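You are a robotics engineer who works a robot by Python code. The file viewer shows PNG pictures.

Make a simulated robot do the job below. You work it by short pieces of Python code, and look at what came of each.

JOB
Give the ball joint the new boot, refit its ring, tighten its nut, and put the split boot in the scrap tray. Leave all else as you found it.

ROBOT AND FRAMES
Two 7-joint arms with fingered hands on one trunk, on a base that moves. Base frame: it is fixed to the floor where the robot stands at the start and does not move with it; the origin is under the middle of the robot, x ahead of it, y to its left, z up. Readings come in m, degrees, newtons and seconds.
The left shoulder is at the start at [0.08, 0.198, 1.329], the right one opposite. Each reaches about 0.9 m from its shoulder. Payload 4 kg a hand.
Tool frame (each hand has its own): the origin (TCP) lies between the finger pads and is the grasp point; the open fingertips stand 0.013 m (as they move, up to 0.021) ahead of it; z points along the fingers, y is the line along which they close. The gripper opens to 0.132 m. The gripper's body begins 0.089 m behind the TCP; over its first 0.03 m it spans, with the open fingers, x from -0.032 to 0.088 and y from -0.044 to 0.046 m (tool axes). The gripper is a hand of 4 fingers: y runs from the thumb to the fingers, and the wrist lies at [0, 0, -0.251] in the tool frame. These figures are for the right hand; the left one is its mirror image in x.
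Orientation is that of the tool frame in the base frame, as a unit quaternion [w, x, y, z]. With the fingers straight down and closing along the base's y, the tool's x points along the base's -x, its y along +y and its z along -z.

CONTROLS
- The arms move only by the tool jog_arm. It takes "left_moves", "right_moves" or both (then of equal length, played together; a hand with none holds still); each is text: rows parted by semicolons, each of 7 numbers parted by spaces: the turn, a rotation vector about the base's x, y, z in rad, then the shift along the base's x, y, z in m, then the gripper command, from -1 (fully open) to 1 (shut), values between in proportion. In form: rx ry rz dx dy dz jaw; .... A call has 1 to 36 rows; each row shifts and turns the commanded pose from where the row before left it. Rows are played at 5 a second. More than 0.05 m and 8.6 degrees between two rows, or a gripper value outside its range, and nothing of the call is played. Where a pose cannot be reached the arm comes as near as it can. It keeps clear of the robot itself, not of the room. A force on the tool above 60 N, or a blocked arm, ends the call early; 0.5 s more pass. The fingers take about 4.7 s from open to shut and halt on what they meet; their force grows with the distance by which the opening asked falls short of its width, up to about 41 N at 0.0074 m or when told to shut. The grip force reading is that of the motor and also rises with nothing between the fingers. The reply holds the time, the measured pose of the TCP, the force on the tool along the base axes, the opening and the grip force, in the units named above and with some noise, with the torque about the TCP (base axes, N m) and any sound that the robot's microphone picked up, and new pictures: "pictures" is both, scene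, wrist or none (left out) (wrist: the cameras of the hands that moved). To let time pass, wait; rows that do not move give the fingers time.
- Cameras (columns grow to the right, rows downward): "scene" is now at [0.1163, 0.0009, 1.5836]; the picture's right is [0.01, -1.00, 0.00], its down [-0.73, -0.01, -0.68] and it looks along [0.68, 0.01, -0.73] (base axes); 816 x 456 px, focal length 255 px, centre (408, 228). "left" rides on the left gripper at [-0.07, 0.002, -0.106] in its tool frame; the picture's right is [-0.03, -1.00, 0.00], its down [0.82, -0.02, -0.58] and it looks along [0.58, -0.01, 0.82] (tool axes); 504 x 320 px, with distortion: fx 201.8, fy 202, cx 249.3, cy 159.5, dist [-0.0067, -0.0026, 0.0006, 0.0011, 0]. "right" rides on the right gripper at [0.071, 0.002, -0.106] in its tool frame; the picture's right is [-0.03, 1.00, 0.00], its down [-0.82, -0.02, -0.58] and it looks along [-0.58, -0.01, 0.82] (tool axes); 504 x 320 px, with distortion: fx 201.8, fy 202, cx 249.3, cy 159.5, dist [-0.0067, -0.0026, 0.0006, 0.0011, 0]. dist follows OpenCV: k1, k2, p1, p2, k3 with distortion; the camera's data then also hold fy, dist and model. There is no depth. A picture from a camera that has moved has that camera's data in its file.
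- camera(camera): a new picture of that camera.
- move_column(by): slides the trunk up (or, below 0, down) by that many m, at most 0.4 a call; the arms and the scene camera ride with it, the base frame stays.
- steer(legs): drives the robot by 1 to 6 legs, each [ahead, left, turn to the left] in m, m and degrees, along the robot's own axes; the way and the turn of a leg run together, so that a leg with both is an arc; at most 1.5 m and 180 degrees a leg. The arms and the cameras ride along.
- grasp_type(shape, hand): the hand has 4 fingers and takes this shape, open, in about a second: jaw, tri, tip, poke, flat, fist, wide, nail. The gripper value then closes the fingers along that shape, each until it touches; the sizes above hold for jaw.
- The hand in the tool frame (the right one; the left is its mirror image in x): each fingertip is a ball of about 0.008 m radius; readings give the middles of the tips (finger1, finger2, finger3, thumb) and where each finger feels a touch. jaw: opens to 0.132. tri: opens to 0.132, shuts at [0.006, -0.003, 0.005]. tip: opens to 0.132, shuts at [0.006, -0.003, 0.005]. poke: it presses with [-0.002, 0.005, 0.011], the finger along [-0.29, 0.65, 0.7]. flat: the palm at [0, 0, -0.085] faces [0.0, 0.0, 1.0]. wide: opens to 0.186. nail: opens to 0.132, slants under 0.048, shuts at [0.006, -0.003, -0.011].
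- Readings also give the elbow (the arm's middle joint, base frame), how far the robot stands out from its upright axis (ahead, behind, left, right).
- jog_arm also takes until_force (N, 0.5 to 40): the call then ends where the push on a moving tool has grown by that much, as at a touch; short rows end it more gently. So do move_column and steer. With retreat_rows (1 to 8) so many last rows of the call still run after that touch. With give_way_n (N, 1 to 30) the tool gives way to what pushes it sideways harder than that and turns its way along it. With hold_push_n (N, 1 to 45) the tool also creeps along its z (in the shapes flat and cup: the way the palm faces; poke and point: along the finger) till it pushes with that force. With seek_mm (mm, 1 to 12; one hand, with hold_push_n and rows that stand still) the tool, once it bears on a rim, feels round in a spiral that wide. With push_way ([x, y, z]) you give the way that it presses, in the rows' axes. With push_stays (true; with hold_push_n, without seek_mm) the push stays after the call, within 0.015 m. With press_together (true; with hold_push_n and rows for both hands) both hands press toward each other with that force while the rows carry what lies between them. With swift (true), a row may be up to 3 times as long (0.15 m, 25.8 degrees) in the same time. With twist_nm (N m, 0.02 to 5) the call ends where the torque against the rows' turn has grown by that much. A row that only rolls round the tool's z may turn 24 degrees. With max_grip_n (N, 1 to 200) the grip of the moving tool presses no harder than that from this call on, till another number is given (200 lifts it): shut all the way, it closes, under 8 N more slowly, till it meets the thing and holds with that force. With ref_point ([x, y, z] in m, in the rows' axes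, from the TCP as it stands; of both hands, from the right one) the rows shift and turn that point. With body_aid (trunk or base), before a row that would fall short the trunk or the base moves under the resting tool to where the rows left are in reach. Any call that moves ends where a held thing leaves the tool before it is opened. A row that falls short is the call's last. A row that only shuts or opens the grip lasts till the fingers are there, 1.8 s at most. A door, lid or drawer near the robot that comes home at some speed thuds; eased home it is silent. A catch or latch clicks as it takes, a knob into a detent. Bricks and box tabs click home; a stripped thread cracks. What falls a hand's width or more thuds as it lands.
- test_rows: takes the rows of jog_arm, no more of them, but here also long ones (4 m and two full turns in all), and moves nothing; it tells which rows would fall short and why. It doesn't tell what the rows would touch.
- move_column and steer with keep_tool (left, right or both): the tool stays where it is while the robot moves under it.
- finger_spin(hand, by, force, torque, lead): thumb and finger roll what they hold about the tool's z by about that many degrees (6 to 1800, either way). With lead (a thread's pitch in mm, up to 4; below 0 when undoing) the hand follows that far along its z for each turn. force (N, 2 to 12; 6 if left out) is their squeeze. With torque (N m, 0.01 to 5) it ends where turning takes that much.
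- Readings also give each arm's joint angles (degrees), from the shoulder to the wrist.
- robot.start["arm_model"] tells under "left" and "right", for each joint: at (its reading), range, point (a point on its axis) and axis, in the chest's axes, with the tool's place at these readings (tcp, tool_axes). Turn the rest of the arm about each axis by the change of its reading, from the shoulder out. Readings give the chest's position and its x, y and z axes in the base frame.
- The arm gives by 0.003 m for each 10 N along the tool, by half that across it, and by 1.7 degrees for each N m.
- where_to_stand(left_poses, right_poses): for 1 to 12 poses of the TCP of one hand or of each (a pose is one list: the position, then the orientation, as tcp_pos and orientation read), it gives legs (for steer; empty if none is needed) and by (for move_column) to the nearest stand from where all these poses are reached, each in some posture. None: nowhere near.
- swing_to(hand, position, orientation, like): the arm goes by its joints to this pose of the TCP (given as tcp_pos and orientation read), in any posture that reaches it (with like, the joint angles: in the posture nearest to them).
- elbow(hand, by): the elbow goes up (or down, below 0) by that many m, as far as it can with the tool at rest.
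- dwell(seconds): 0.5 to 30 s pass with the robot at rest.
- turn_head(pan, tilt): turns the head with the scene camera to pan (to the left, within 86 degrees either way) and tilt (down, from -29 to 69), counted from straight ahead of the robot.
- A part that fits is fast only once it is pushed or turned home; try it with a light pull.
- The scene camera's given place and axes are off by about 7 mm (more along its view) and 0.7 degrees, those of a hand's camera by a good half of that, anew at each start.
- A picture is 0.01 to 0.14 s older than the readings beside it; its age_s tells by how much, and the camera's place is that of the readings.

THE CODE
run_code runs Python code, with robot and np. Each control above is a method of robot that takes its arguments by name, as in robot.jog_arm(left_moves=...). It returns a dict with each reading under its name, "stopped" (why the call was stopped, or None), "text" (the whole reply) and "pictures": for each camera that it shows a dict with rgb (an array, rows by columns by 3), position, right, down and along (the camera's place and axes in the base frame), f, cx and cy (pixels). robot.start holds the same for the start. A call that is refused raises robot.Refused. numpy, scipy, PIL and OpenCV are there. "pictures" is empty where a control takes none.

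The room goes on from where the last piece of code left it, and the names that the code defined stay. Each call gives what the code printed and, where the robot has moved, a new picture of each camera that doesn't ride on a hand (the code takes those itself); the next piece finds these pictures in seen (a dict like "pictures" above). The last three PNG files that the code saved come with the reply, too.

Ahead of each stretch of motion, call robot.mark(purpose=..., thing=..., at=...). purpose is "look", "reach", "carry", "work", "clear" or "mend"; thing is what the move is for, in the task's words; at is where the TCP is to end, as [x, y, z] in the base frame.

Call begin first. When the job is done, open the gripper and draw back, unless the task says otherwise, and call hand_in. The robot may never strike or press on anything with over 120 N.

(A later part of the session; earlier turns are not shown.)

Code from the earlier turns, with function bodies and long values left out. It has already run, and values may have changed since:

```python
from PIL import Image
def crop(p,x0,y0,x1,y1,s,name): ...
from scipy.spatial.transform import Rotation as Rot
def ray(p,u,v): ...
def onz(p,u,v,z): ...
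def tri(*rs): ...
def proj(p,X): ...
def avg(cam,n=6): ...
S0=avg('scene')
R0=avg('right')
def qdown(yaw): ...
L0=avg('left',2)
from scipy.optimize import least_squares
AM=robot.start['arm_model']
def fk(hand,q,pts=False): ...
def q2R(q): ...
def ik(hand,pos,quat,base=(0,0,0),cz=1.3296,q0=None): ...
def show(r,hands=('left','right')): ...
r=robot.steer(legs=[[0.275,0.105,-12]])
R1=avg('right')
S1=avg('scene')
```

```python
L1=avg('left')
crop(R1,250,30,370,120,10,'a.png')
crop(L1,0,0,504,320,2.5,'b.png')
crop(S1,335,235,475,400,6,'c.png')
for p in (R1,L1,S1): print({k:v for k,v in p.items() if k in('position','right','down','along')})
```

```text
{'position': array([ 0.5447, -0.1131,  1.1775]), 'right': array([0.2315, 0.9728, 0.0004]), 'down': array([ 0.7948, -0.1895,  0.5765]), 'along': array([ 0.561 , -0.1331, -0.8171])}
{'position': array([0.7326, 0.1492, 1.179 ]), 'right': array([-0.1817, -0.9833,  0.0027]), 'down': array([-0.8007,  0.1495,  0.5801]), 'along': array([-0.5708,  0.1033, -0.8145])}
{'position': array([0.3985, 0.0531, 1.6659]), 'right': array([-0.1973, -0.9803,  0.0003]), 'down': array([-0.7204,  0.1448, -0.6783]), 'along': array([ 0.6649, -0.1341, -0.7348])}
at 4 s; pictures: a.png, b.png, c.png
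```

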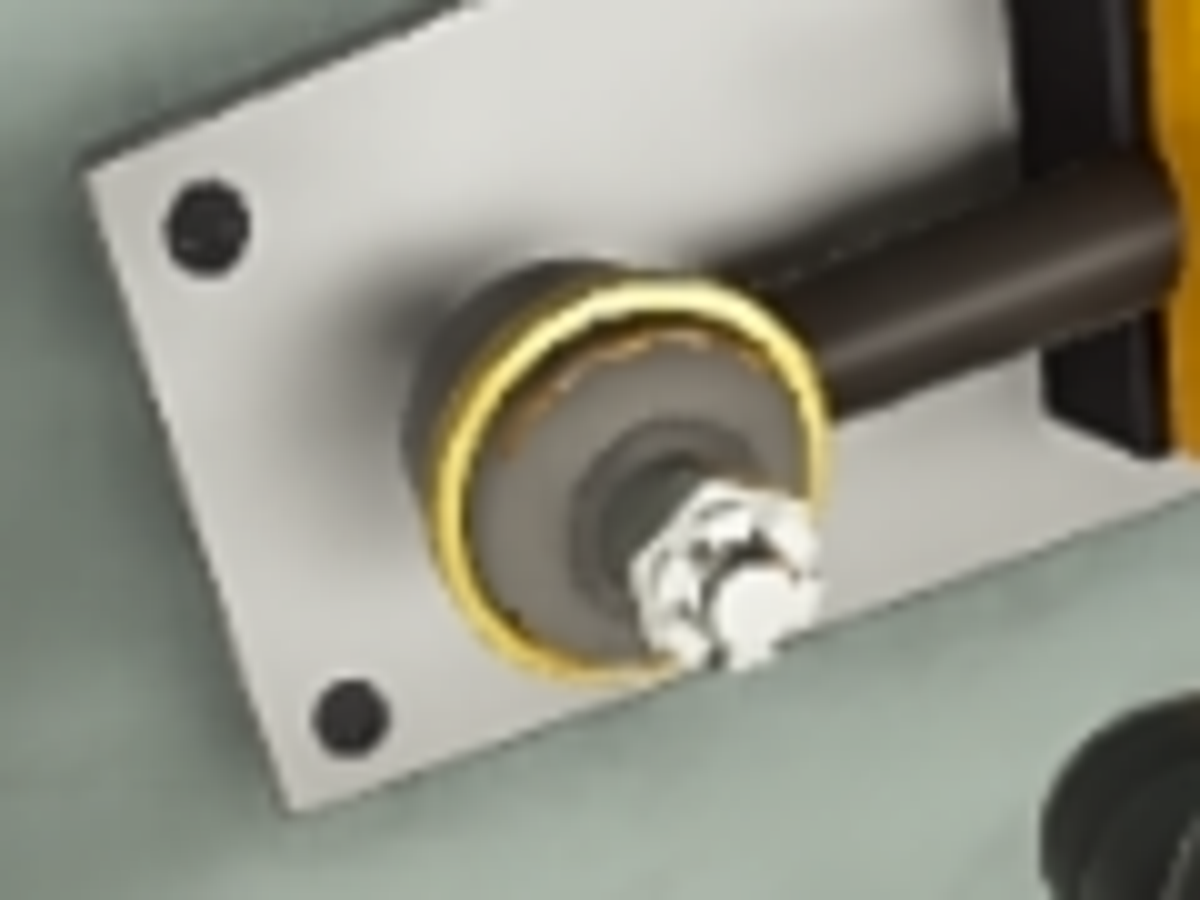

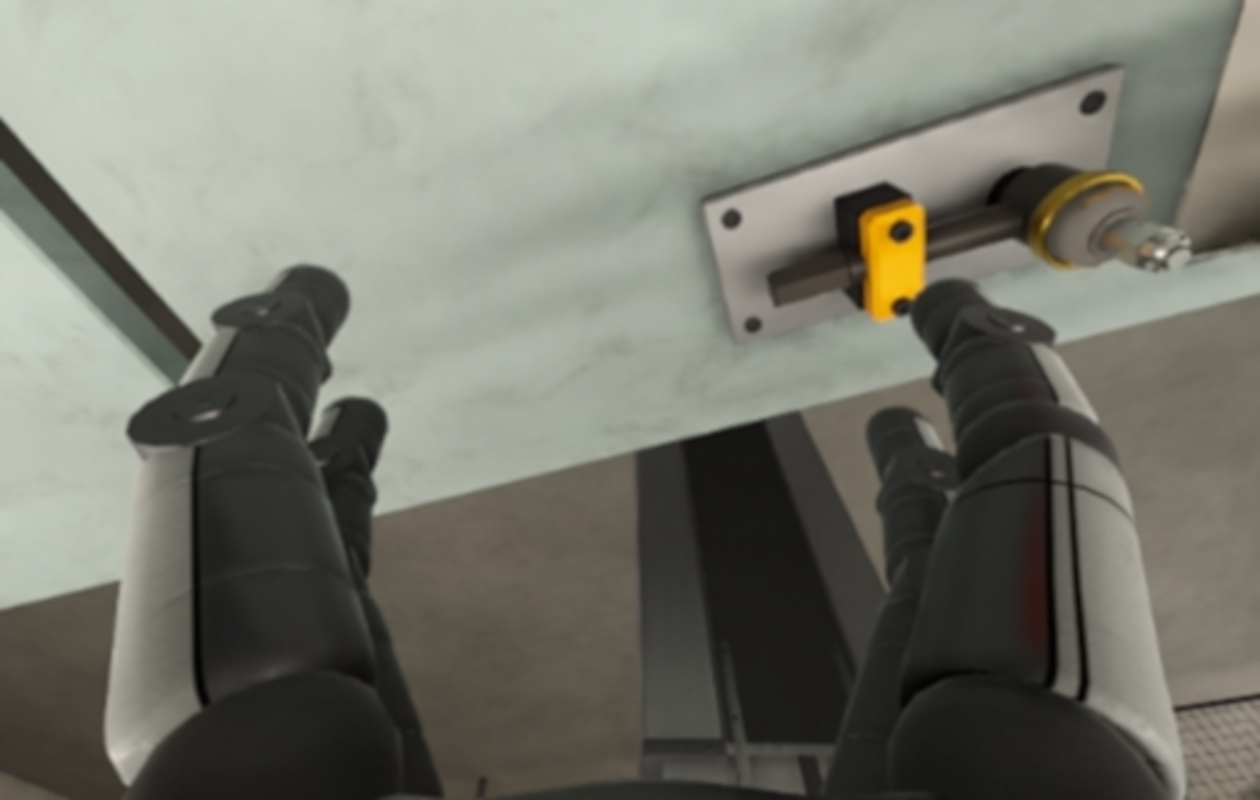

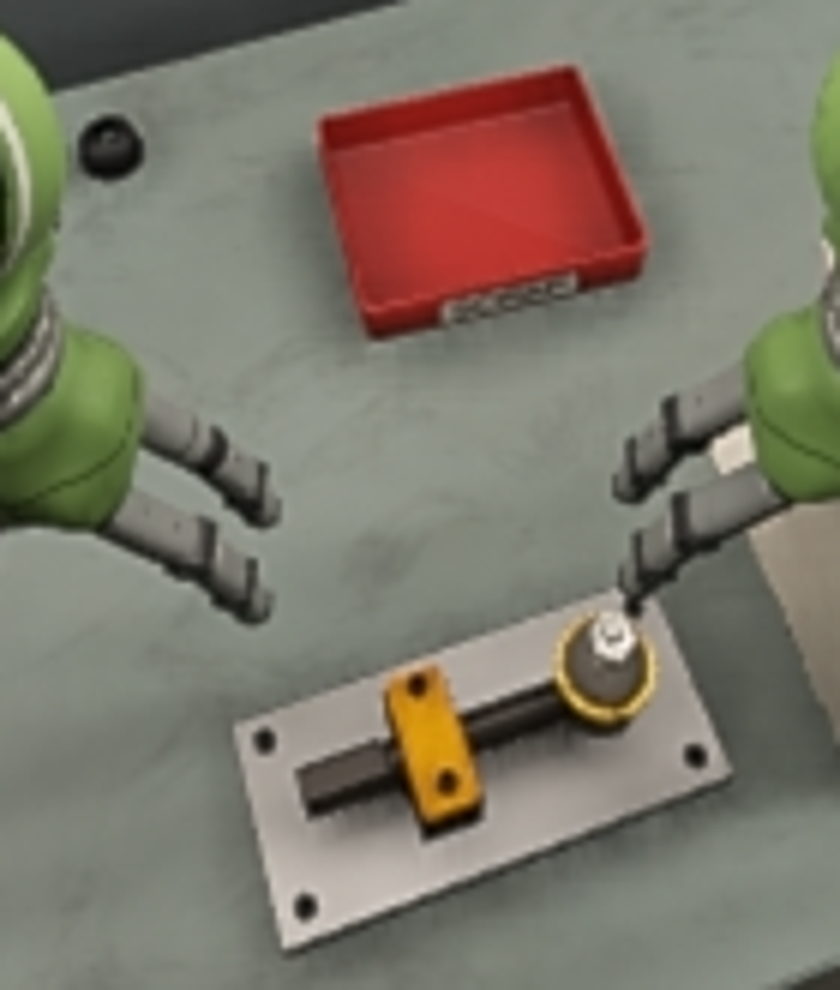

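```python
from PIL import ImageDraw
def state(n=1):
    return robot.camera(camera='scene')
rr=robot.camera(camera='right'); print(rr.keys())
def zoom(p,x0,y0,x1,y1,s,name,curves=(),gamma=1.0,ret=False):
    a=(255*(np.array(p['rgb'],float)/255)**gamma).astype(np.uint8)
    im=Image.fromarray(a).crop((x0,y0,x1,y1)).resize((int((x1-x0)*s),int((y1-y0)*s)),Image.BICUBIC)
    d=ImageDraw.Draw(im)
    for c in curves:
        for u,v in c:
            X=(u+.5-x0)*s;Y=(v+.5-y0)*s; d.ellipse((X-1,Y-1,X+1,Y+1),fill=(255,0,0))
    if name: im.save(name)
    return im
def sph(p,C,r,n=24):
    d=C-p['position'];L=np.linalg.norm(d);d=d/L;a=np.cross(d,p['right']);a/=np.linalg.norm(a);b=np.cross(d,a)
    t=np.linspace(0,2*np.pi,n,endpoint=False)[:,None]
    return proj(p,C+r*(np.cos(t)*a+np.sin(t)*b))
def circ(p,C,r,n=40):
    t=np.linspace(0,2*np.pi,n,endpoint=False)
    return proj(p,np.array(C)+r*np.stack([np.cos(t),np.sin(t),0*t],1))
def tips(r,h): return np.array(r[h+'_tcp_pos'])+q2R(r[h+'_orientation']).apply(r[h+'_fingertips'])
r1=r
zoom(L1,384,20,504,120,10,'a.png')
zoom(R1,90,85,410,195,4.5,'b.png',[sph(R1,c,0.008) for c in tips(r1,'right')],0.6)
zoom(L1,90,85,410,195,4.5,'c.png',[sph(L1,c,0.008) for c in tips(r1,'left')],0.6);
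```

```text
dict_keys(['stopped', 'text', 'taken', 'pictures'])
at 4 s; pictures: a.png, b.png, c.png
```

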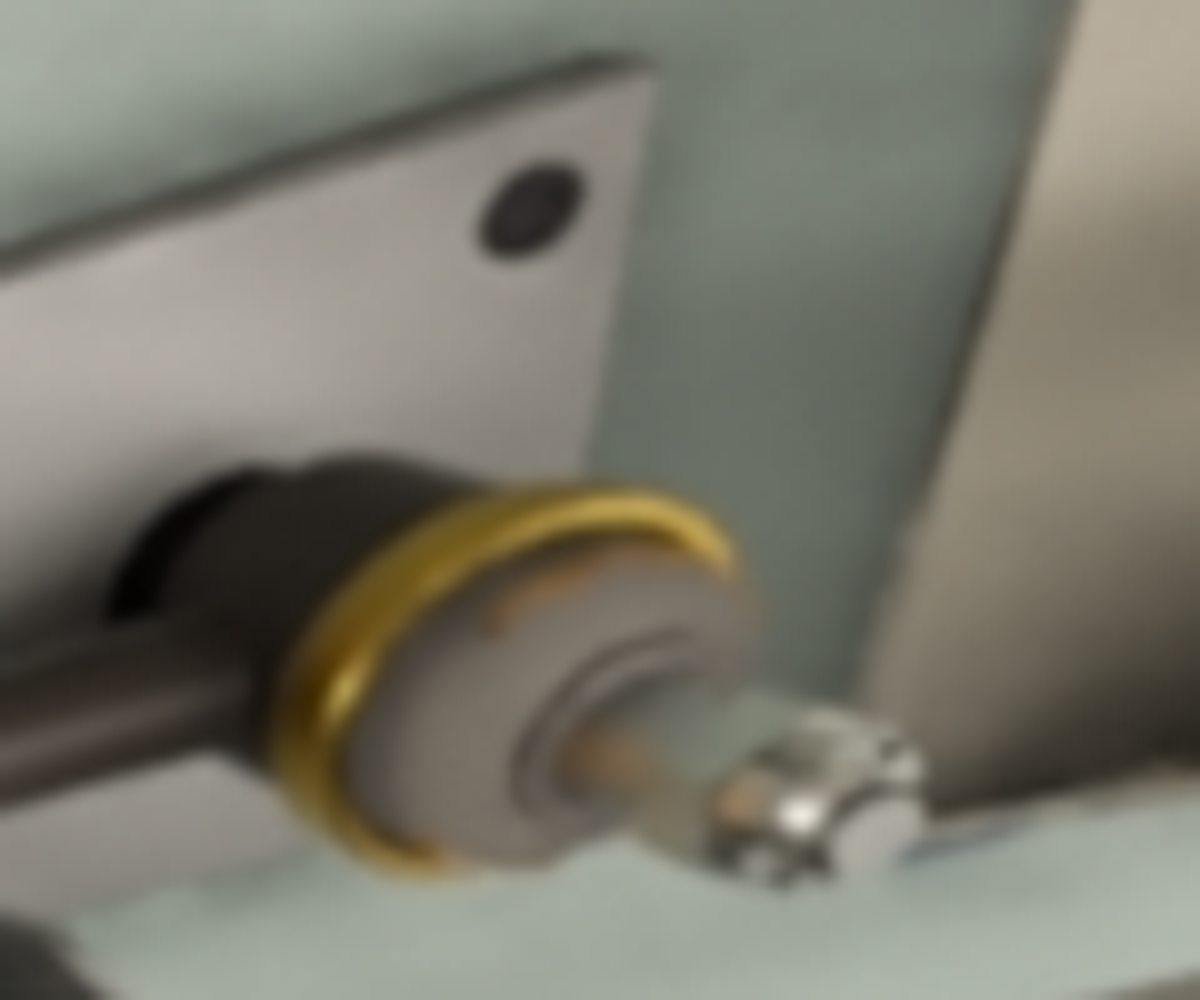

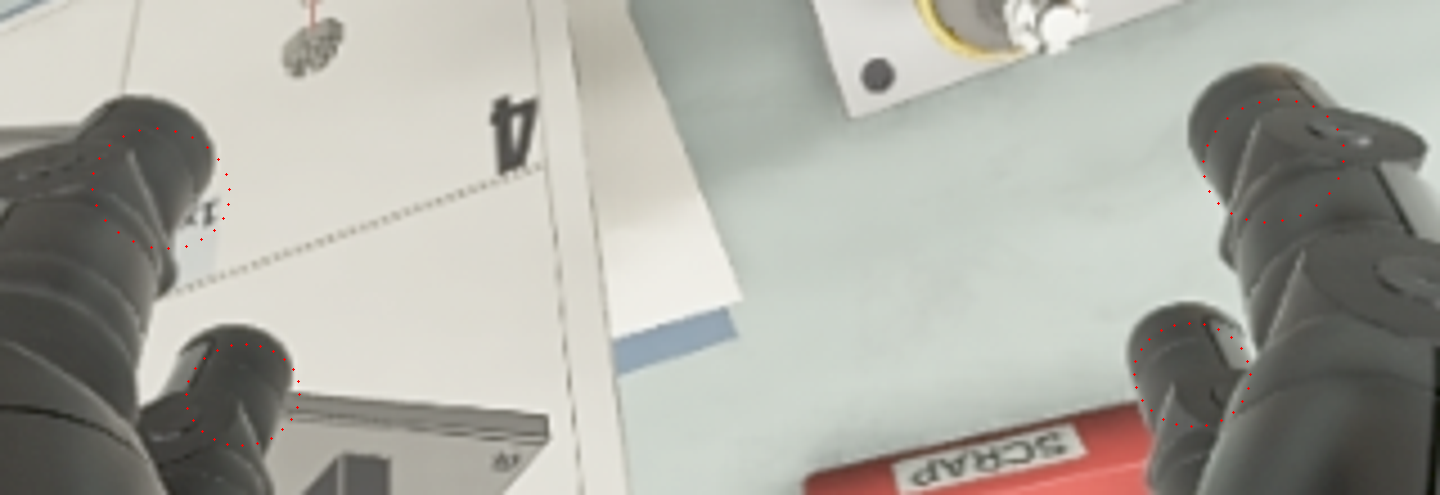

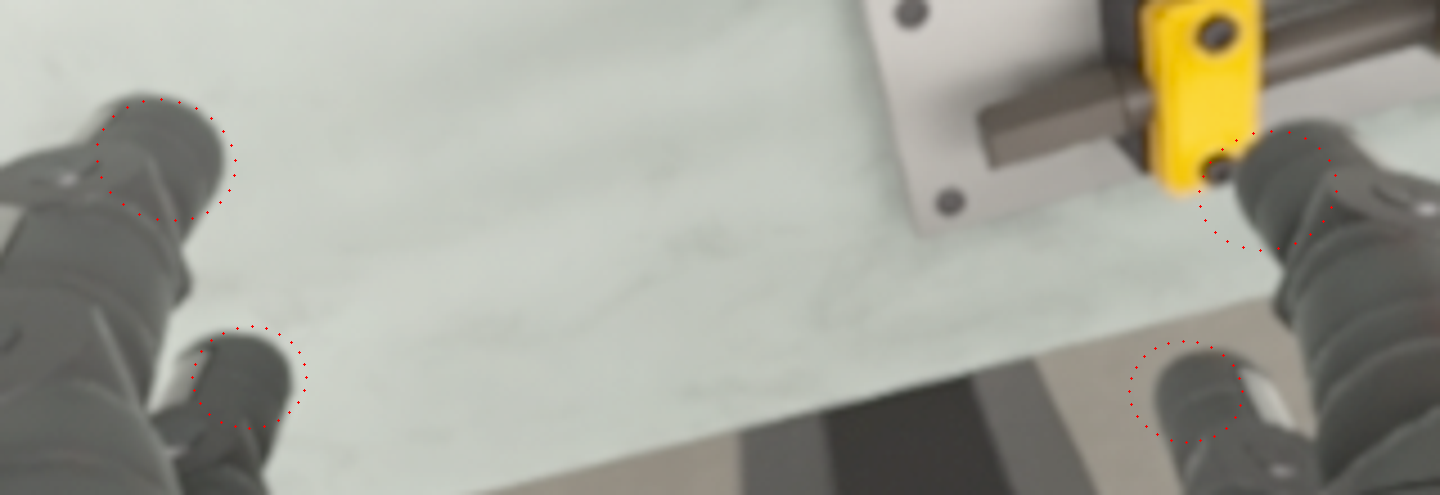

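```python
from scipy.ndimage import map_coordinates
def blob(p,u,v,rad):
    g=np.array(p['rgb'],float)[:,:,0]
    for it in range(4):
        yy,xx=np.mgrid[0:g.shape[0],0:g.shape[1]]
        d=np.hypot(xx-u,yy-v); m=d<rad
        bg=np.median(g[(d>=rad-1)&(d<rad+.5)]); lo=np.percentile(g[m],10)
        w=np.clip((bg-g-0.25*(bg-lo))/(0.5*(bg-lo)),0,1)*m
        u=(w*xx).sum()/w.sum(); v=(w*yy).sum()/w.sum()
    return u,v
def edgepts(p,u,v,a0,a1,r0,r1,n=12):
    g=np.array(p['rgb'],float)[:,:,0]; out=[]
    for a in np.radians(np.linspace(a0,a1,n)):
        rs=np.arange(r0,r1,0.1); vals=map_coordinates(g,[v+rs*np.sin(a),u+rs*np.cos(a)],order=3)
        k=np.argmax(np.convolve(np.gradient(vals),np.ones(9)/9,'same')); out.append((u+rs[k]*np.cos(a),v+rs[k]*np.sin(a)))
    return np.array(out)
OBS=[] # cam, pic, name, uv, sigma
def add(cam,p,name,u,v,rad=None,sig=0.4):
    if rad: u,v=blob(p,u,v,rad)
    OBS.append((cam,p,name,np.array([u,v]),sig))
add('right',R0,'nr',275,225.4,5);add('right',R0,'fr',278.4,248.9,3.6)
add('right',R1,'nr',270.3,52.2,7);add('right',R1,'fr',284.6,101.3,6.3);add('right',R1,'fl',420.5,51.5,7)
add('right',R1,'cn',384.7,28.3,8);add('right',R1,'cf',385.3,68.7,7.5);add('right',R1,'stud',250+75.9-.5,30+61.0-.5)
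add('left',L1,'fr',436.6,40.6,7.5);add('left',L1,'fl',292,86.7,6.5);add('left',L1,'nl',300.5,129.5,5.5);add('left',L1,'cf',360,92,7);add('left',L1,'stud',384+87.7-.5,20+83.4-.5)
for n,u,v in [('nr',878,520),('fl',165,378),('nl',181,594),('cf',422,278),('cn',437,410)]: add('scene',S0,n,370+u/12-.5,225+v/12-.5,None,0.3)
for n,u,v in [('nr',695,756),('fl',264,740),('nl',305,906),('cf',416,684),('cn',447,781),('stud',614,633)]: add('scene',S1,n,335+u/6-.5,235+v/6-.5,None,0.3)
# tray rim corners
for n,a,b in [('tFL',(401,127),(319,120)),('tFR',(676,116),(577,65)),('tNR',(712,268),(647,246)),('tNL',(409,281),(363,309))]:
    add('scene',S0,n,350+a[0]/7-.5,170+a[1]/7-.5,None,0.5); add('scene',S1,n,335+b[0]/6-.5,235+b[1]/6-.5,None,0.5)
add('right',R1,'tFR',709/2.5-.5,606/2.5-.5,None,0.8);add('right',R1,'tNR',673/2.5-.5,508/2.5-.5,None,0.8)
TIPS=[]
for cam,p in (('right',R1),('left',L1)):
    T=np.array(r1[cam+'_fingertips']); T=np.sign(T)*[0.018,0.0741,0.005]
    for t in T:
        C=np.array(r1[cam+'_tcp_pos'])+q2R(r1[cam+'_orientation']).apply(t); u,v=proj(p,C)[0]
        if cam=='right': u-=2;v-=6
        else: u+=(-3 if u<250 else 7)
        a=(-100,10) if u<250 else (-190,-80)
        if cam=='left' and u>250 and v<150: a=(-130,-80)
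        if cam=='right' and v>150: a=(-100,-10) if u<250 else (-180,-80)
        TIPS.append((cam,p,C,edgepts(p,u,v,*a,7,20,8)))
CI={'left':0,'right':1,'scene':2}
def corr(cam,p,x=None):
    x=(CAL if x is None else x)[6*CI[cam]:6*CI[cam]+6]
    M=np.stack([p['right'],p['down'],p['along']],1); U,_,V=np.linalg.svd(M);M=U@V
    q=dict(p); q['position']=p['position']+M@x[:3]*1e-3
    M=M@Rot.from_rotvec(np.radians(x[3:6])).as_matrix(); q['right'],q['down'],q['along']=M.T
    return q
def bundle(usetips=True,tsig=1.0):
    global CAL,PT
    names=sorted({o[2] for o in OBS})
    X0=[tri(*[ray(o[1],*o[3]) for o in OBS if o[2]==n])[0]*1e3 for n in names]
    pics=list({id(o[1]):1 for o in OBS})
    N=19+3*len(names)
    def f(x):
        P=dict(zip(names,x[19:N].reshape(-1,3)*1e-3)); e=[]
        D=dict(zip(pics,x[N:].reshape(-1,3)*1e-3))
        for cam,p,n,uv,s in OBS: e+=list((proj(corr(cam,p,x),P[n]+D[id(p)])[0]-uv)/s)
        e+=list(x[:18]/np.array([2.5,2.5,3.5,.35,.35,.35]*2+[5,5,8,.6,.6,.6])); e.append((x[18]-8)/0.5); e+=list(x[N:]/0.35)
        zs=np.array([P[n][2] for n in('nr','fr','nl','fl')]); e+=list((zs-zs.mean())/1e-4); e.append((P['cn'][2]-P['cf'][2])/1e-4)
        if usetips:
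          for cam,p,C,E in TIPS:
            q=corr(cam,p,x)
            for uv in E:
                o,d=ray(q,*uv); e.append((np.linalg.norm(np.cross(C-o,d))*1e3-x[18])/tsig)
        return np.array(e)
    s=least_squares(f,np.r_[np.zeros(18),8,np.ravel(X0),np.zeros(3*len(pics))],diff_step=None)
    sd=np.sqrt(np.diag(np.linalg.inv(s.jac.T@s.jac)))
    CAL=s.x[:18];PT=dict(zip(names,s.x[19:N].reshape(-1,3)*1e-3))
    print('cost',s.cost,'rt',s.x[18]);print(CAL.reshape(3,6).round(2));print(sd[:18].reshape(3,6).round(2))
    for i,n in enumerate(names): print(n,PT[n],sd[19+3*i:22+3*i].round(1))
    return s
s=bundle(False); s=bundle(True); print(s.fun.round(1))
```

```text
cost 11.230578307212415 rt 8.0
[[ 0.17  1.5   5.25  0.11 -0.17  0.25]
 [-0.41  2.43 -0.56  0.26  0.3   0.26]
 [-3.82 -1.56  8.16 -0.36 -0.68  0.1 ]]
[[2.09 2.05 2.32 0.27 0.28 0.22]
 [1.87 1.93 2.2  0.22 0.23 0.17]
 [3.62 3.35 2.73 0.25 0.25 0.18]]
cf [0.6296 0.0307 0.9283] [2.1 2.  2.4]
cn [0.5876 0.0246 0.9283] [2.1 2.  2.4]
fl [0.6347 0.1038 0.8776] [2.3 2.2 2.6]
fr [ 0.6598 -0.0836  0.8776] [2.2 2.  2.6]
nl [0.5635 0.0942 0.8776] [2.4 2.2 2.6]
nr [ 0.5888 -0.0935  0.8776] [2.1 1.9 2.6]
stud [ 0.6191 -0.0544  0.9817] [2.  1.8 2.3]
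tFL [0.973  0.0298 0.9001] [7.8 2.8 8.9]
tFR [ 0.9797 -0.135   0.9045] [5.7 2.6 5.5]
tNL [0.8396 0.0233 0.8992] [5.6 2.6 7.7]
tNR [ 0.8466 -0.1436  0.9016] [4.8 2.4 5.7]
cost 16.069104593907333 rt 8.189524964857666
[[-1.43 -0.25  6.03  0.24  0.03  0.23]
 [ 0.48  4.37  0.74  0.36  0.22  0.23]
 [-5.04 -2.14  9.94 -0.33 -0.62  0.14]]
[[0.73 0.68 0.84 0.22 0.2  0.14]
 [0.69 0.65 0.79 0.2  0.19 0.13]
 [3.47 3.17 1.82 0.23 0.23 0.16]]
cf [0.6318 0.0312 0.9274] [0.7 0.6 1.2]
cn [0.5897 0.0251 0.9274] [0.8 0.6 1.2]
fl [0.6368 0.1042 0.8767] [0.9 0.7 1.3]
fr [ 0.6621 -0.0834  0.8767] [0.9 0.8 1.3]
nl [0.5658 0.0945 0.8767] [1.  0.7 1.3]
nr [ 0.5909 -0.0932  0.8767] [0.8 0.6 1.3]
stud [ 0.6214 -0.0539  0.9806] [0.6 0.5 1.1]
tFL [0.9751 0.0298 0.8996] [7.6 1.8 8.5]
tFR [ 0.9819 -0.1351  0.9036] [5.4 1.7 5. ]
tNL [0.8417 0.0235 0.8985] [5.3 1.5 7.3]
tNR [ 0.8486 -0.1435  0.9009] [4.5 1.6 5.2]
[ 0.   0.   0.  -0.7 -0.2 -0.1  0.1  0.1  0.1  0.1  0.4  0.5  0.3  0.3
 -0.6 -0.6  0.  -0.1 -0.2  0.   0.1  0.2  0.5 -0.5 -0.1  0.5  0.1 -0.3
  0.2 -0.4 -0.1 -0.3 -0.5  1.   0.7 -0.1 -0.3  0.   0.4  0.3 -0.  -0.
 -0.   0.7  0.1  0.9 -0.8 -2.   0.4 -0.1 -0.3  0.1  0.2 -0.3 -0.4  0.3
  0.   0.6  0.3 -0.3  0.1 -0.  -0.1  0.  -0.3  0.   0.4  0.2 -0.6 -0.1
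  1.7  0.7  0.1  0.7  0.2  1.7  0.2  1.   0.6  0.7 -1.  -0.4  1.2 -0.5
 -1.   0.2  0.4  0.2 -0.   0.3 -0.1 -0.1 -0.2  0.1  0.2 -0.1 -0.   0.3
  0.  -0.1 -0.4  0.  -0.   0.1 -0.  -0.  -0.   0.1  0.2  0.3  0.5  0.5
  0.4  0.2  0.4  0.1  0.  -0.1 -0.2 -0.5 -0.6 -0.4 -0.4 -0.2 -0.2 -0.1
 -0.2 -0.1 -0.   0.1  0.2  0.4  0.3  0.4  0.5  0.4  0.2  0.1 -0.3  0.2
  0.2  0.3  0.4  0.3  0.2 -0.1 -0.3 -0.3 -0.4 -0.4 -0.2 -0.1  0.  -0.1
 -0.1 -0.4 -0.3 -0.1 -0.3 -0.3 -0.5 -0.4 -0.3  0.1  0.2  0.3  0.2  0.3
  0.1  0.2  0.2]
at 4 s; pictures: none, as the robot has not moved
```

```python
R0c,R1c,L1c,S0c,S1c=corr('right',R0),corr('right',R1),corr('left',L1),corr('scene',S0),corr('scene',S1)
J=PT['stud'][:2]
def model(p,cs,J=None):
    J=PT['stud'][:2] if J is None else J
    return [circ(p,[*J,z],r) for z,r in cs]
cs=[(0.9806,0.0045),(0.971,0.0095),(0.951,0.011),(0.937,0.0225),(0.929,0.0225)]
zoom(R1c,280,45,345,105,14,'a.png',model(R1c,cs));zoom(L1c,390,58,484,115,12,'b.png',model(L1c,cs));zoom(R0c,275,225,335,290,14,'c.png',model(R0c,cs));
```

```text
at 4 s; pictures: a.png, b.png, c.png
```

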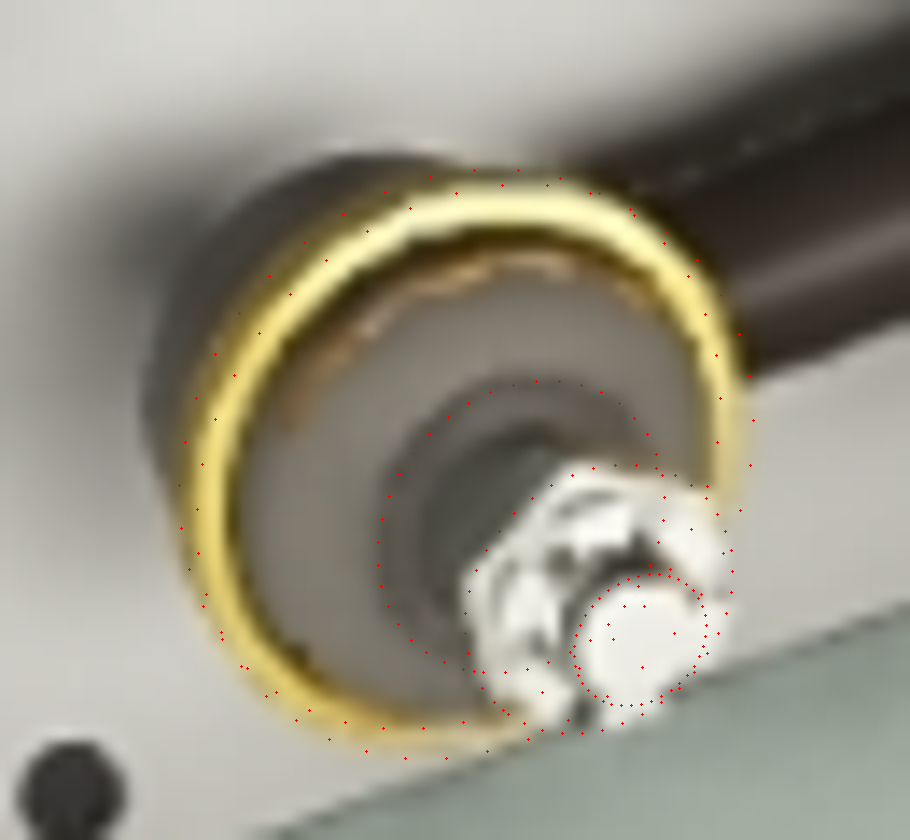

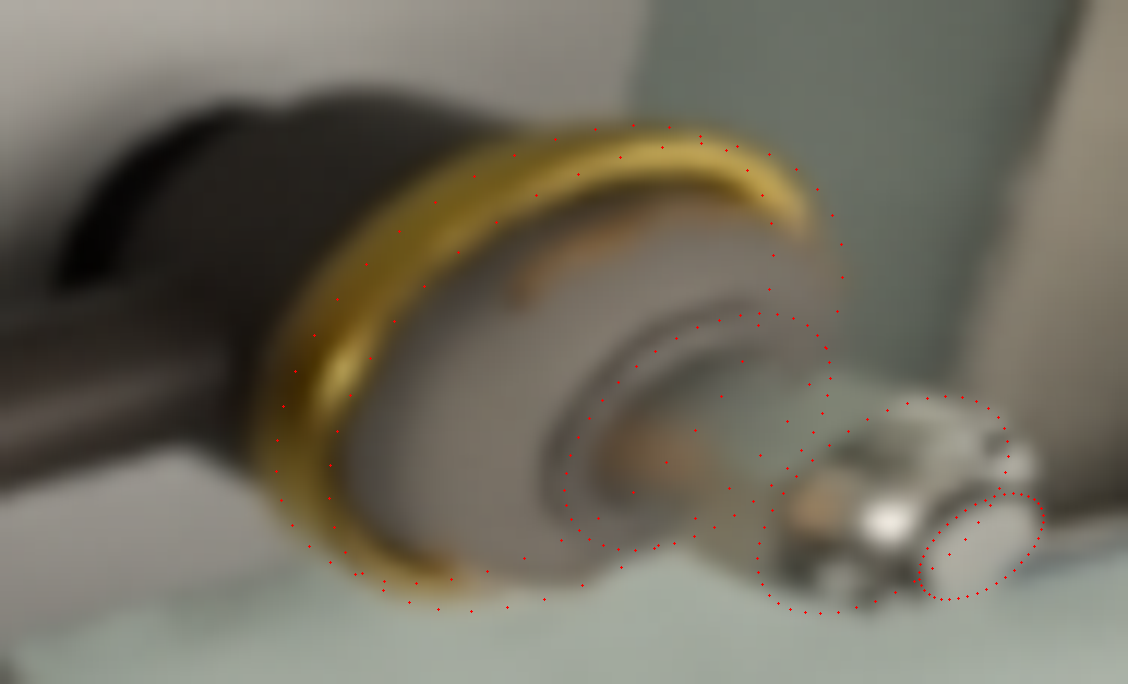

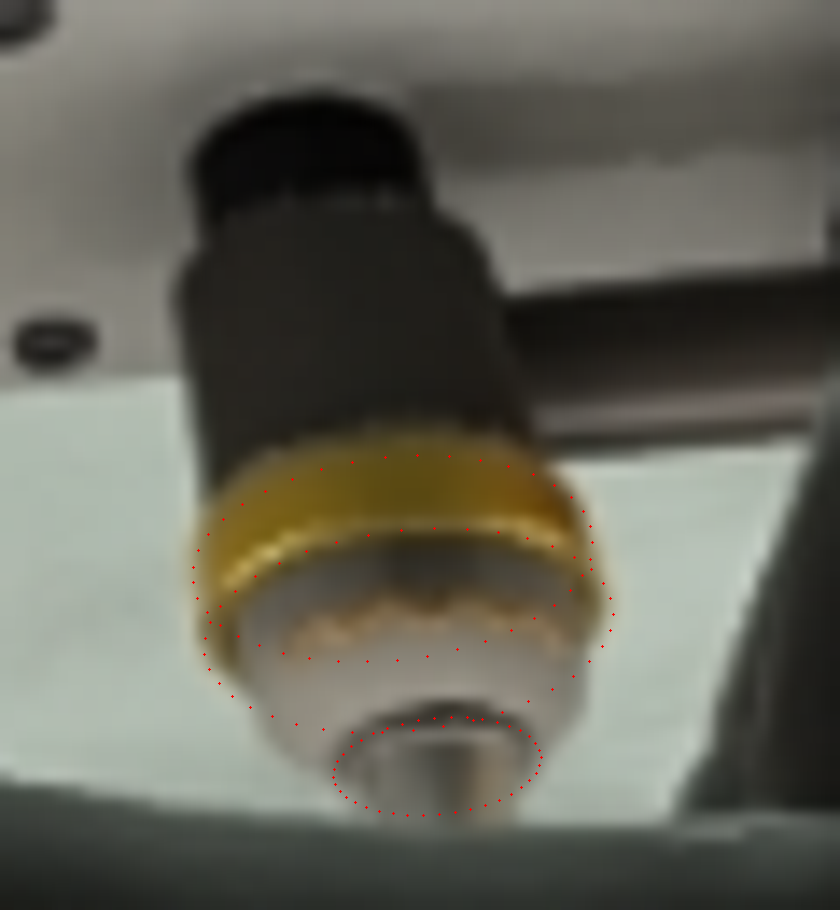

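```python
for u,v in [(578,463),(463,590),(712,495),(487,695)]:
    X=onz(R1c,280+u/14-.5,45+v/14-.5,0.972); d=X[:2]-J; print(np.degrees(np.arctan2(d[1],d[0])),np.linalg.norm(d))
robot.mark(purpose='reach',thing='nut of the ball joint',at=[0.627,-0.051,0.976])
r=robot.grasp_type(shape='tip',hand='right'); show(r,['right']); print(r['right_fingertips'])
LAST=r
def jw(o): return float(np.clip(1-o/0.066,-1,1))
def rows(hand,wps,jaw,step=0.035,astep=7.5,nmin=2,frm=None):
    """wps: list of (pos,quat); smooth speed profile through them"""
    p0=np.array(LAST[hand+'_tcp_pos'] if frm is None else frm[0]);R0_=q2R(LAST[hand+'_orientation'] if frm is None else frm[1])
    P=[p0]+[np.array(w[0],float) for w in wps];Q=[R0_]+[q2R(w[1]) for w in wps]
    c=[0]
    for i in range(len(wps)): c.append(c[-1]+max(np.linalg.norm(P[i+1]-P[i])/step,np.degrees((Q[i+1]*Q[i].inv()).magnitude())/astep,1e-6))
    n=max(nmin,int(np.ceil(c[-1]*1.15)))
    w=np.ones(n)
    if n>=5: w[0]=w[-1]=0.5
    ss=np.r_[0,np.cumsum(w)]/w.sum()*c[-1]
    from scipy.spatial.transform import Slerp
    ss=np.clip(ss,0,c[-1]);sl=Slerp(c,Rot.concatenate(Q))(ss);pp=np.stack([np.interp(ss,c,np.array(P)[:,k]) for k in range(3)],1)
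    return [[*(sl[i+1]*sl[i].inv()).as_rotvec(),*(pp[i+1]-pp[i]),jaw] for i in range(n)]
def txt(R): return '; '.join(' '.join(f'{v:.5f}' for v in row) for row in R)
def jog(hand,R,quiet=False,**kw):
    global LAST
    r=robot.jog_arm(**{hand+'_moves':txt(R)},**kw); LAST=r
    if not quiet: show(r,[hand]); print(' tips',r[hand+'_fingertips'])
    return r
def still(j,n=1): return [[0,0,0,0,0,0,j]]*n
```

```text
-172.6012691010192 0.0105252430327996
-109.90364146891619 0.0103316920268186
127.9270075109527 0.009848480035757006
-61.96602277264901 0.00957073767958347
stopped: None t 5.2
right tcp_pos=[0.6111, -0.1301, 1.0723] orientation=[-0.001, 0.104, 0.995, 0.0] force=[-0.8, 0.1, 1.2] ft_torque=[-0.01, 0.0, -0.01] opening=0.1321 gripper_force=0.1 joint angles=[-12.6, -53.9, 96.3, 75.6, 106.2, 163.5, 28.8]
[[0.0179, 0.075, 0.005], [-0.0179, 0.0742, 0.0052], [-0.0181, -0.0743, 0.0053], [0.0178, -0.0734, 0.0049]]
at 5 s; pictures: scene
```

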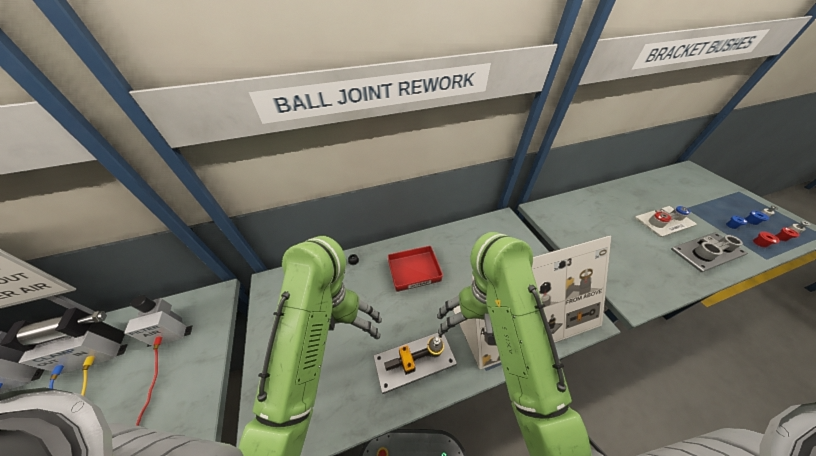

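```python
R=rows('right',[([J[0]+0.008,J[1]+0.002,1.015],qdown(8))],jw(0.045),nmin=12)
r=jog('right',R); r2=r
R2=avg('right');L2=avg('left');R2c=corr('right',R2);L2c=corr('left',L2)
cs=[(0.9806,0.0045),(0.935,0.022)]
zoom(R2c,100,30,400,260,4,'a.png',model(R2c,cs)+[sph(R2c,c,0.008) for c in tips(r,'right')],0.7);zoom(L2c,0,0,504,320,2.5,'b.png');
```

```text
stopped: None t 8.6
right tcp_pos=[0.6298, -0.0521, 1.0153] orientation=[0.001, -0.069, 0.998, 0.003] force=[-0.2, -0.5, 0.0] ft_torque=[0.0, 0.02, -0.05] opening=0.0445 gripper_force=0.1 joint angles=[-26.6, -41.6, 81.3, 73.5, 119.5, 148.8, 36.0]
   right joints allow a turn about the tool's z of : [150.0, -210.0]
 tips [[0.0178, 0.0306, 0.0054], [-0.0176, 0.0299, 0.0052], [-0.018, -0.0299, 0.006], [0.0175, -0.0308, 0.0052]]
at 9 s; pictures: scene, a.png, b.png
```

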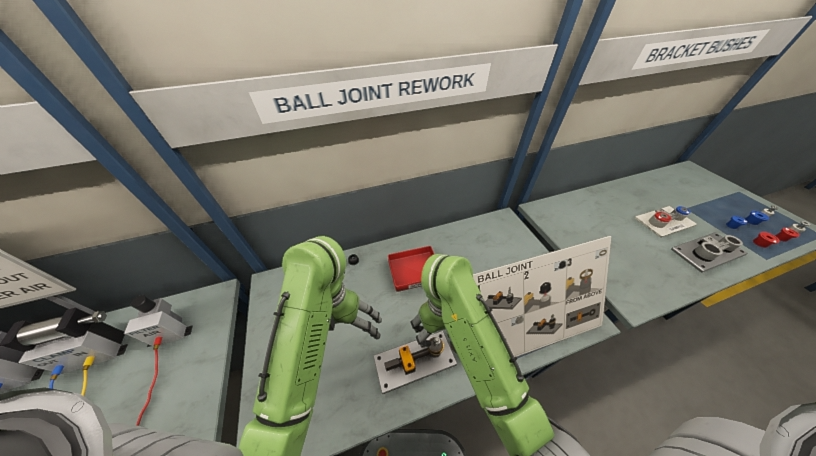

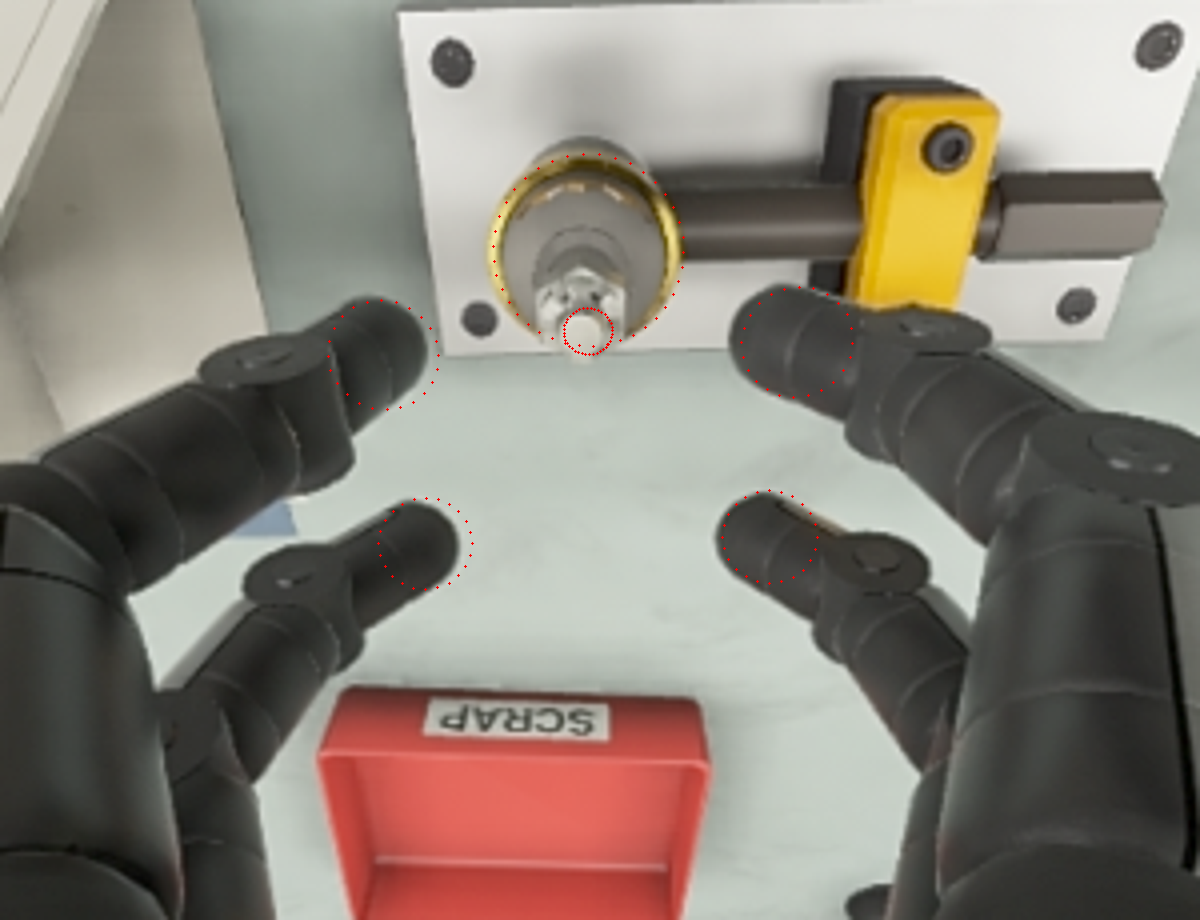

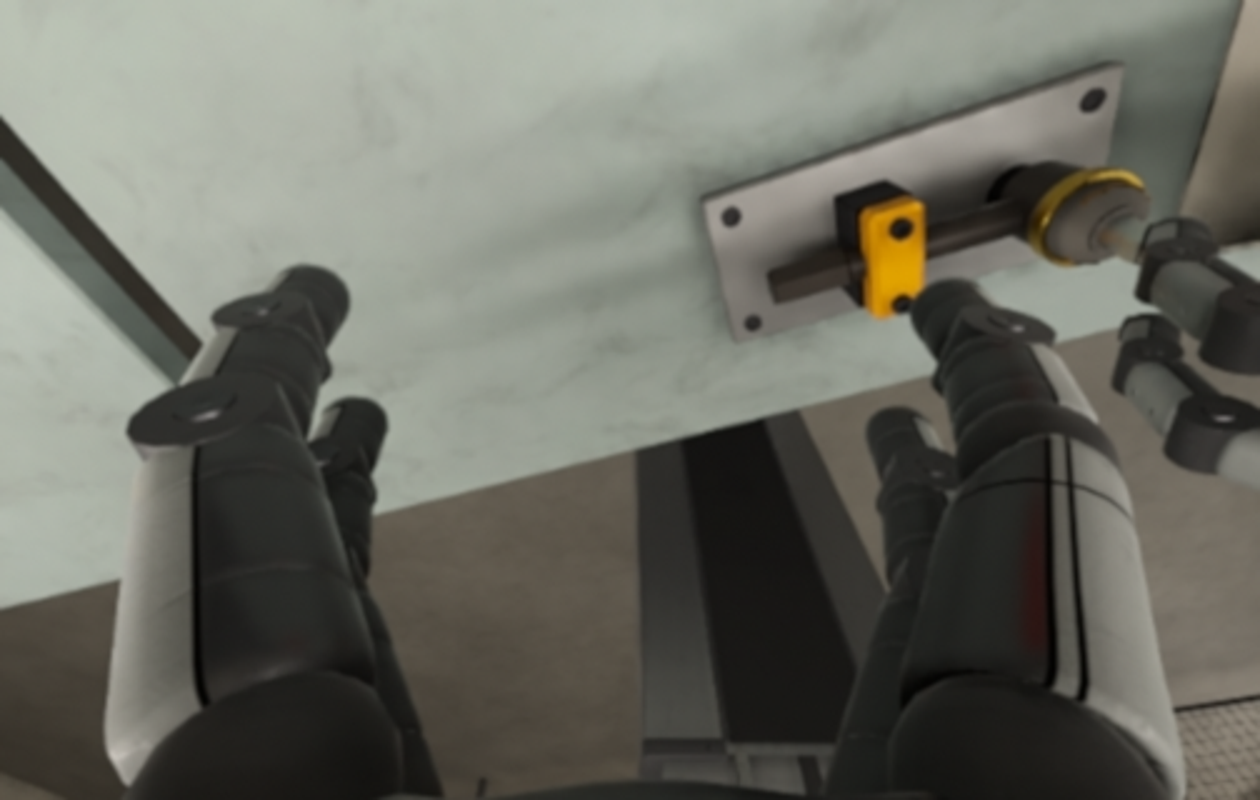

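```python
def addauto(cam,p,names,rad=None):
    q=corr(cam,p)
    for n in names:
        u,v=proj(q,PT[n])[0]; depth=(PT[n]-q['position'])@q['along']
        rd=(0.0048 if n in('nr','fr','nl','fl') else 0.005)*p['f']/depth*1.15+2.3
        add(cam,p,n,u,v,rd); print(n,(OBS[-1][3]-[u,v]).round(1))
addauto('right',R2,['nr','nl','fl','cn']); add('right',R2,'fr',100+479/4-.5,30+319/4-.5,5.8)
def addtips(cam,p,r,idx,aL=(-90,70),aR=(-250,-90)):
    q=corr(cam,p)
    for i in idx:
        t=np.sign(r[cam+'_fingertips'][i])*[0.018,r[cam+'_opening']/2+0.008,0.0053]
        C=np.array(r[cam+'_tcp_pos'])+q2R(r[cam+'_orientation']).apply(t); u,v=proj(q,C)[0]
        TIPS.append((cam,p,C,edgepts(p,u,v,*(aL if u<250 else aR),7,18,10)))
addtips('right',R2,r2,[1,2]);addtips('right',R2,r2,[0,3],(-30,70),(-250,-110))
s=bundle(True)
R2c=corr('right',R2)
zoom(R2c,215,60,280,125,14,'a.png',model(R2c,[(0.9806,0.0042),(0.935,0.022)]));
```

```text
nr [-0.5  1. ]
nl [-1.7  0.5]
fl [-1.3  0.3]
cn [-1.8  0.8]
cost 35.01673612929663 rt 7.965745422196501
[[-1.05  0.41  5.77  0.45 -0.08  0.17]
 [ 2.51  4.81  0.79  0.43 -0.13  0.1 ]
 [-5.83 -2.09 11.35 -0.34 -0.56  0.12]]
[[0.7  0.53 0.66 0.2  0.19 0.13]
 [0.48 0.43 0.62 0.17 0.17 0.1 ]
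 [3.42 3.11 1.72 0.23 0.23 0.15]]
cf [0.6322 0.0311 0.927 ] [0.6 0.5 0.9]
cn [0.5903 0.025  0.927 ] [0.5 0.5 0.9]
fl [0.6374 0.1039 0.8757] [0.7 0.6 1. ]
fr [ 0.6627 -0.0837  0.8757] [0.7 0.6 1. ]
nl [0.5664 0.0942 0.8757] [0.7 0.6 1. ]
nr [ 0.5916 -0.0931  0.8757] [0.6 0.5 1. ]
stud [ 0.6218 -0.0536  0.9807] [0.5 0.5 0.8]
tFL [0.9756 0.0295 0.8986] [7.5 1.7 8.4]
tFR [ 0.9827 -0.1355  0.9025] [5.4 1.7 4.8]
tNL [0.8423 0.0232 0.8975] [5.3 1.5 7.2]
tNR [ 0.8491 -0.1437  0.9002] [4.5 1.6 5.2]
at 9 s; pictures: a.png
```

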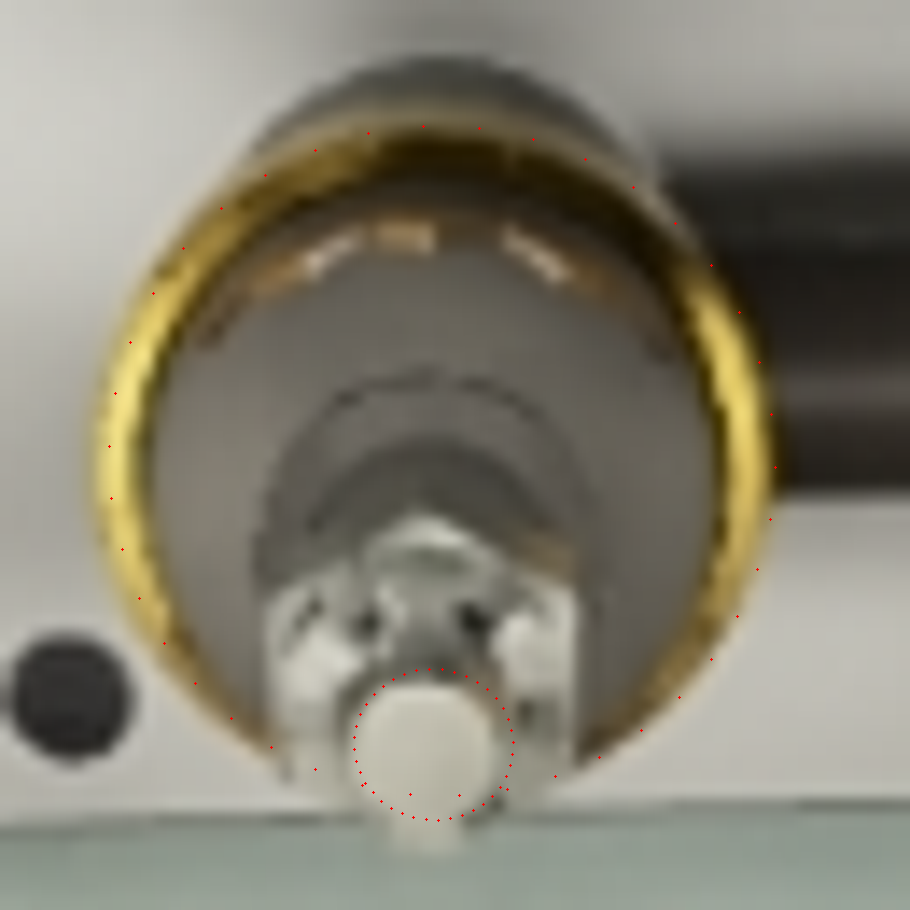

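```python
add('right',R2,'stud',215+427/14-.5,60+752/14-.5)
s=bundle(True); J=PT['stud'][:2].copy()
R2c=corr('right',R2);L1c=corr('left',L1);R1c=corr('right',R1)
def hexa(p,z,a0=8,R=0.0098,C=None):
    C=J if C is None else C
    a=np.radians(a0+60*np.arange(7));V=np.stack([C[0]+R*np.cos(a),C[1]+R*np.sin(a),z+0*a],1)
    return proj(p,np.vstack([np.linspace(V[i],V[i+1],8) for i in range(6)]))
zoom(R2c,228,88,263,125,22,'a.png',[hexa(R2c,z) for z in(0.9645,0.9725)]);zoom(L1c,440,80,484,115,22,'b.png',[hexa(L1c,z) for z in(0.9645,0.9725)]);zoom(R1c,305,70,340,102,22,'c.png',[hexa(R1c,z) for z in(0.9645,0.9725)]);
```

```text
cost 35.032718690543284 rt 7.964892318032119
[[-1.06  0.4   5.76  0.45 -0.07  0.17]
 [ 2.51  4.79  0.78  0.42 -0.13  0.1 ]
 [-5.87 -2.12 11.36 -0.34 -0.56  0.12]]
[[0.69 0.53 0.65 0.2  0.18 0.13]
 [0.47 0.42 0.62 0.16 0.16 0.1 ]
 [3.4  3.11 1.72 0.23 0.23 0.15]]
cf [0.6322 0.0311 0.927 ] [0.6 0.5 0.9]
cn [0.5904 0.025  0.927 ] [0.5 0.5 0.9]
fl [0.6374 0.1039 0.8758] [0.6 0.6 1. ]
fr [ 0.6627 -0.0837  0.8758] [0.7 0.6 1. ]
nl [0.5664 0.0942 0.8758] [0.7 0.6 1. ]
nr [ 0.5916 -0.0931  0.8758] [0.6 0.5 1. ]
stud [ 0.6219 -0.0536  0.9807] [0.5 0.4 0.8]
tFL [0.9756 0.0295 0.8986] [7.5 1.7 8.4]
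tFR [ 0.9826 -0.1355  0.9025] [5.4 1.7 4.8]
tNL [0.8423 0.0232 0.8975] [5.3 1.5 7.2]
tNR [ 0.8491 -0.1437  0.9003] [4.5 1.5 5.2]
at 9 s; pictures: a.png, b.png, c.png
```

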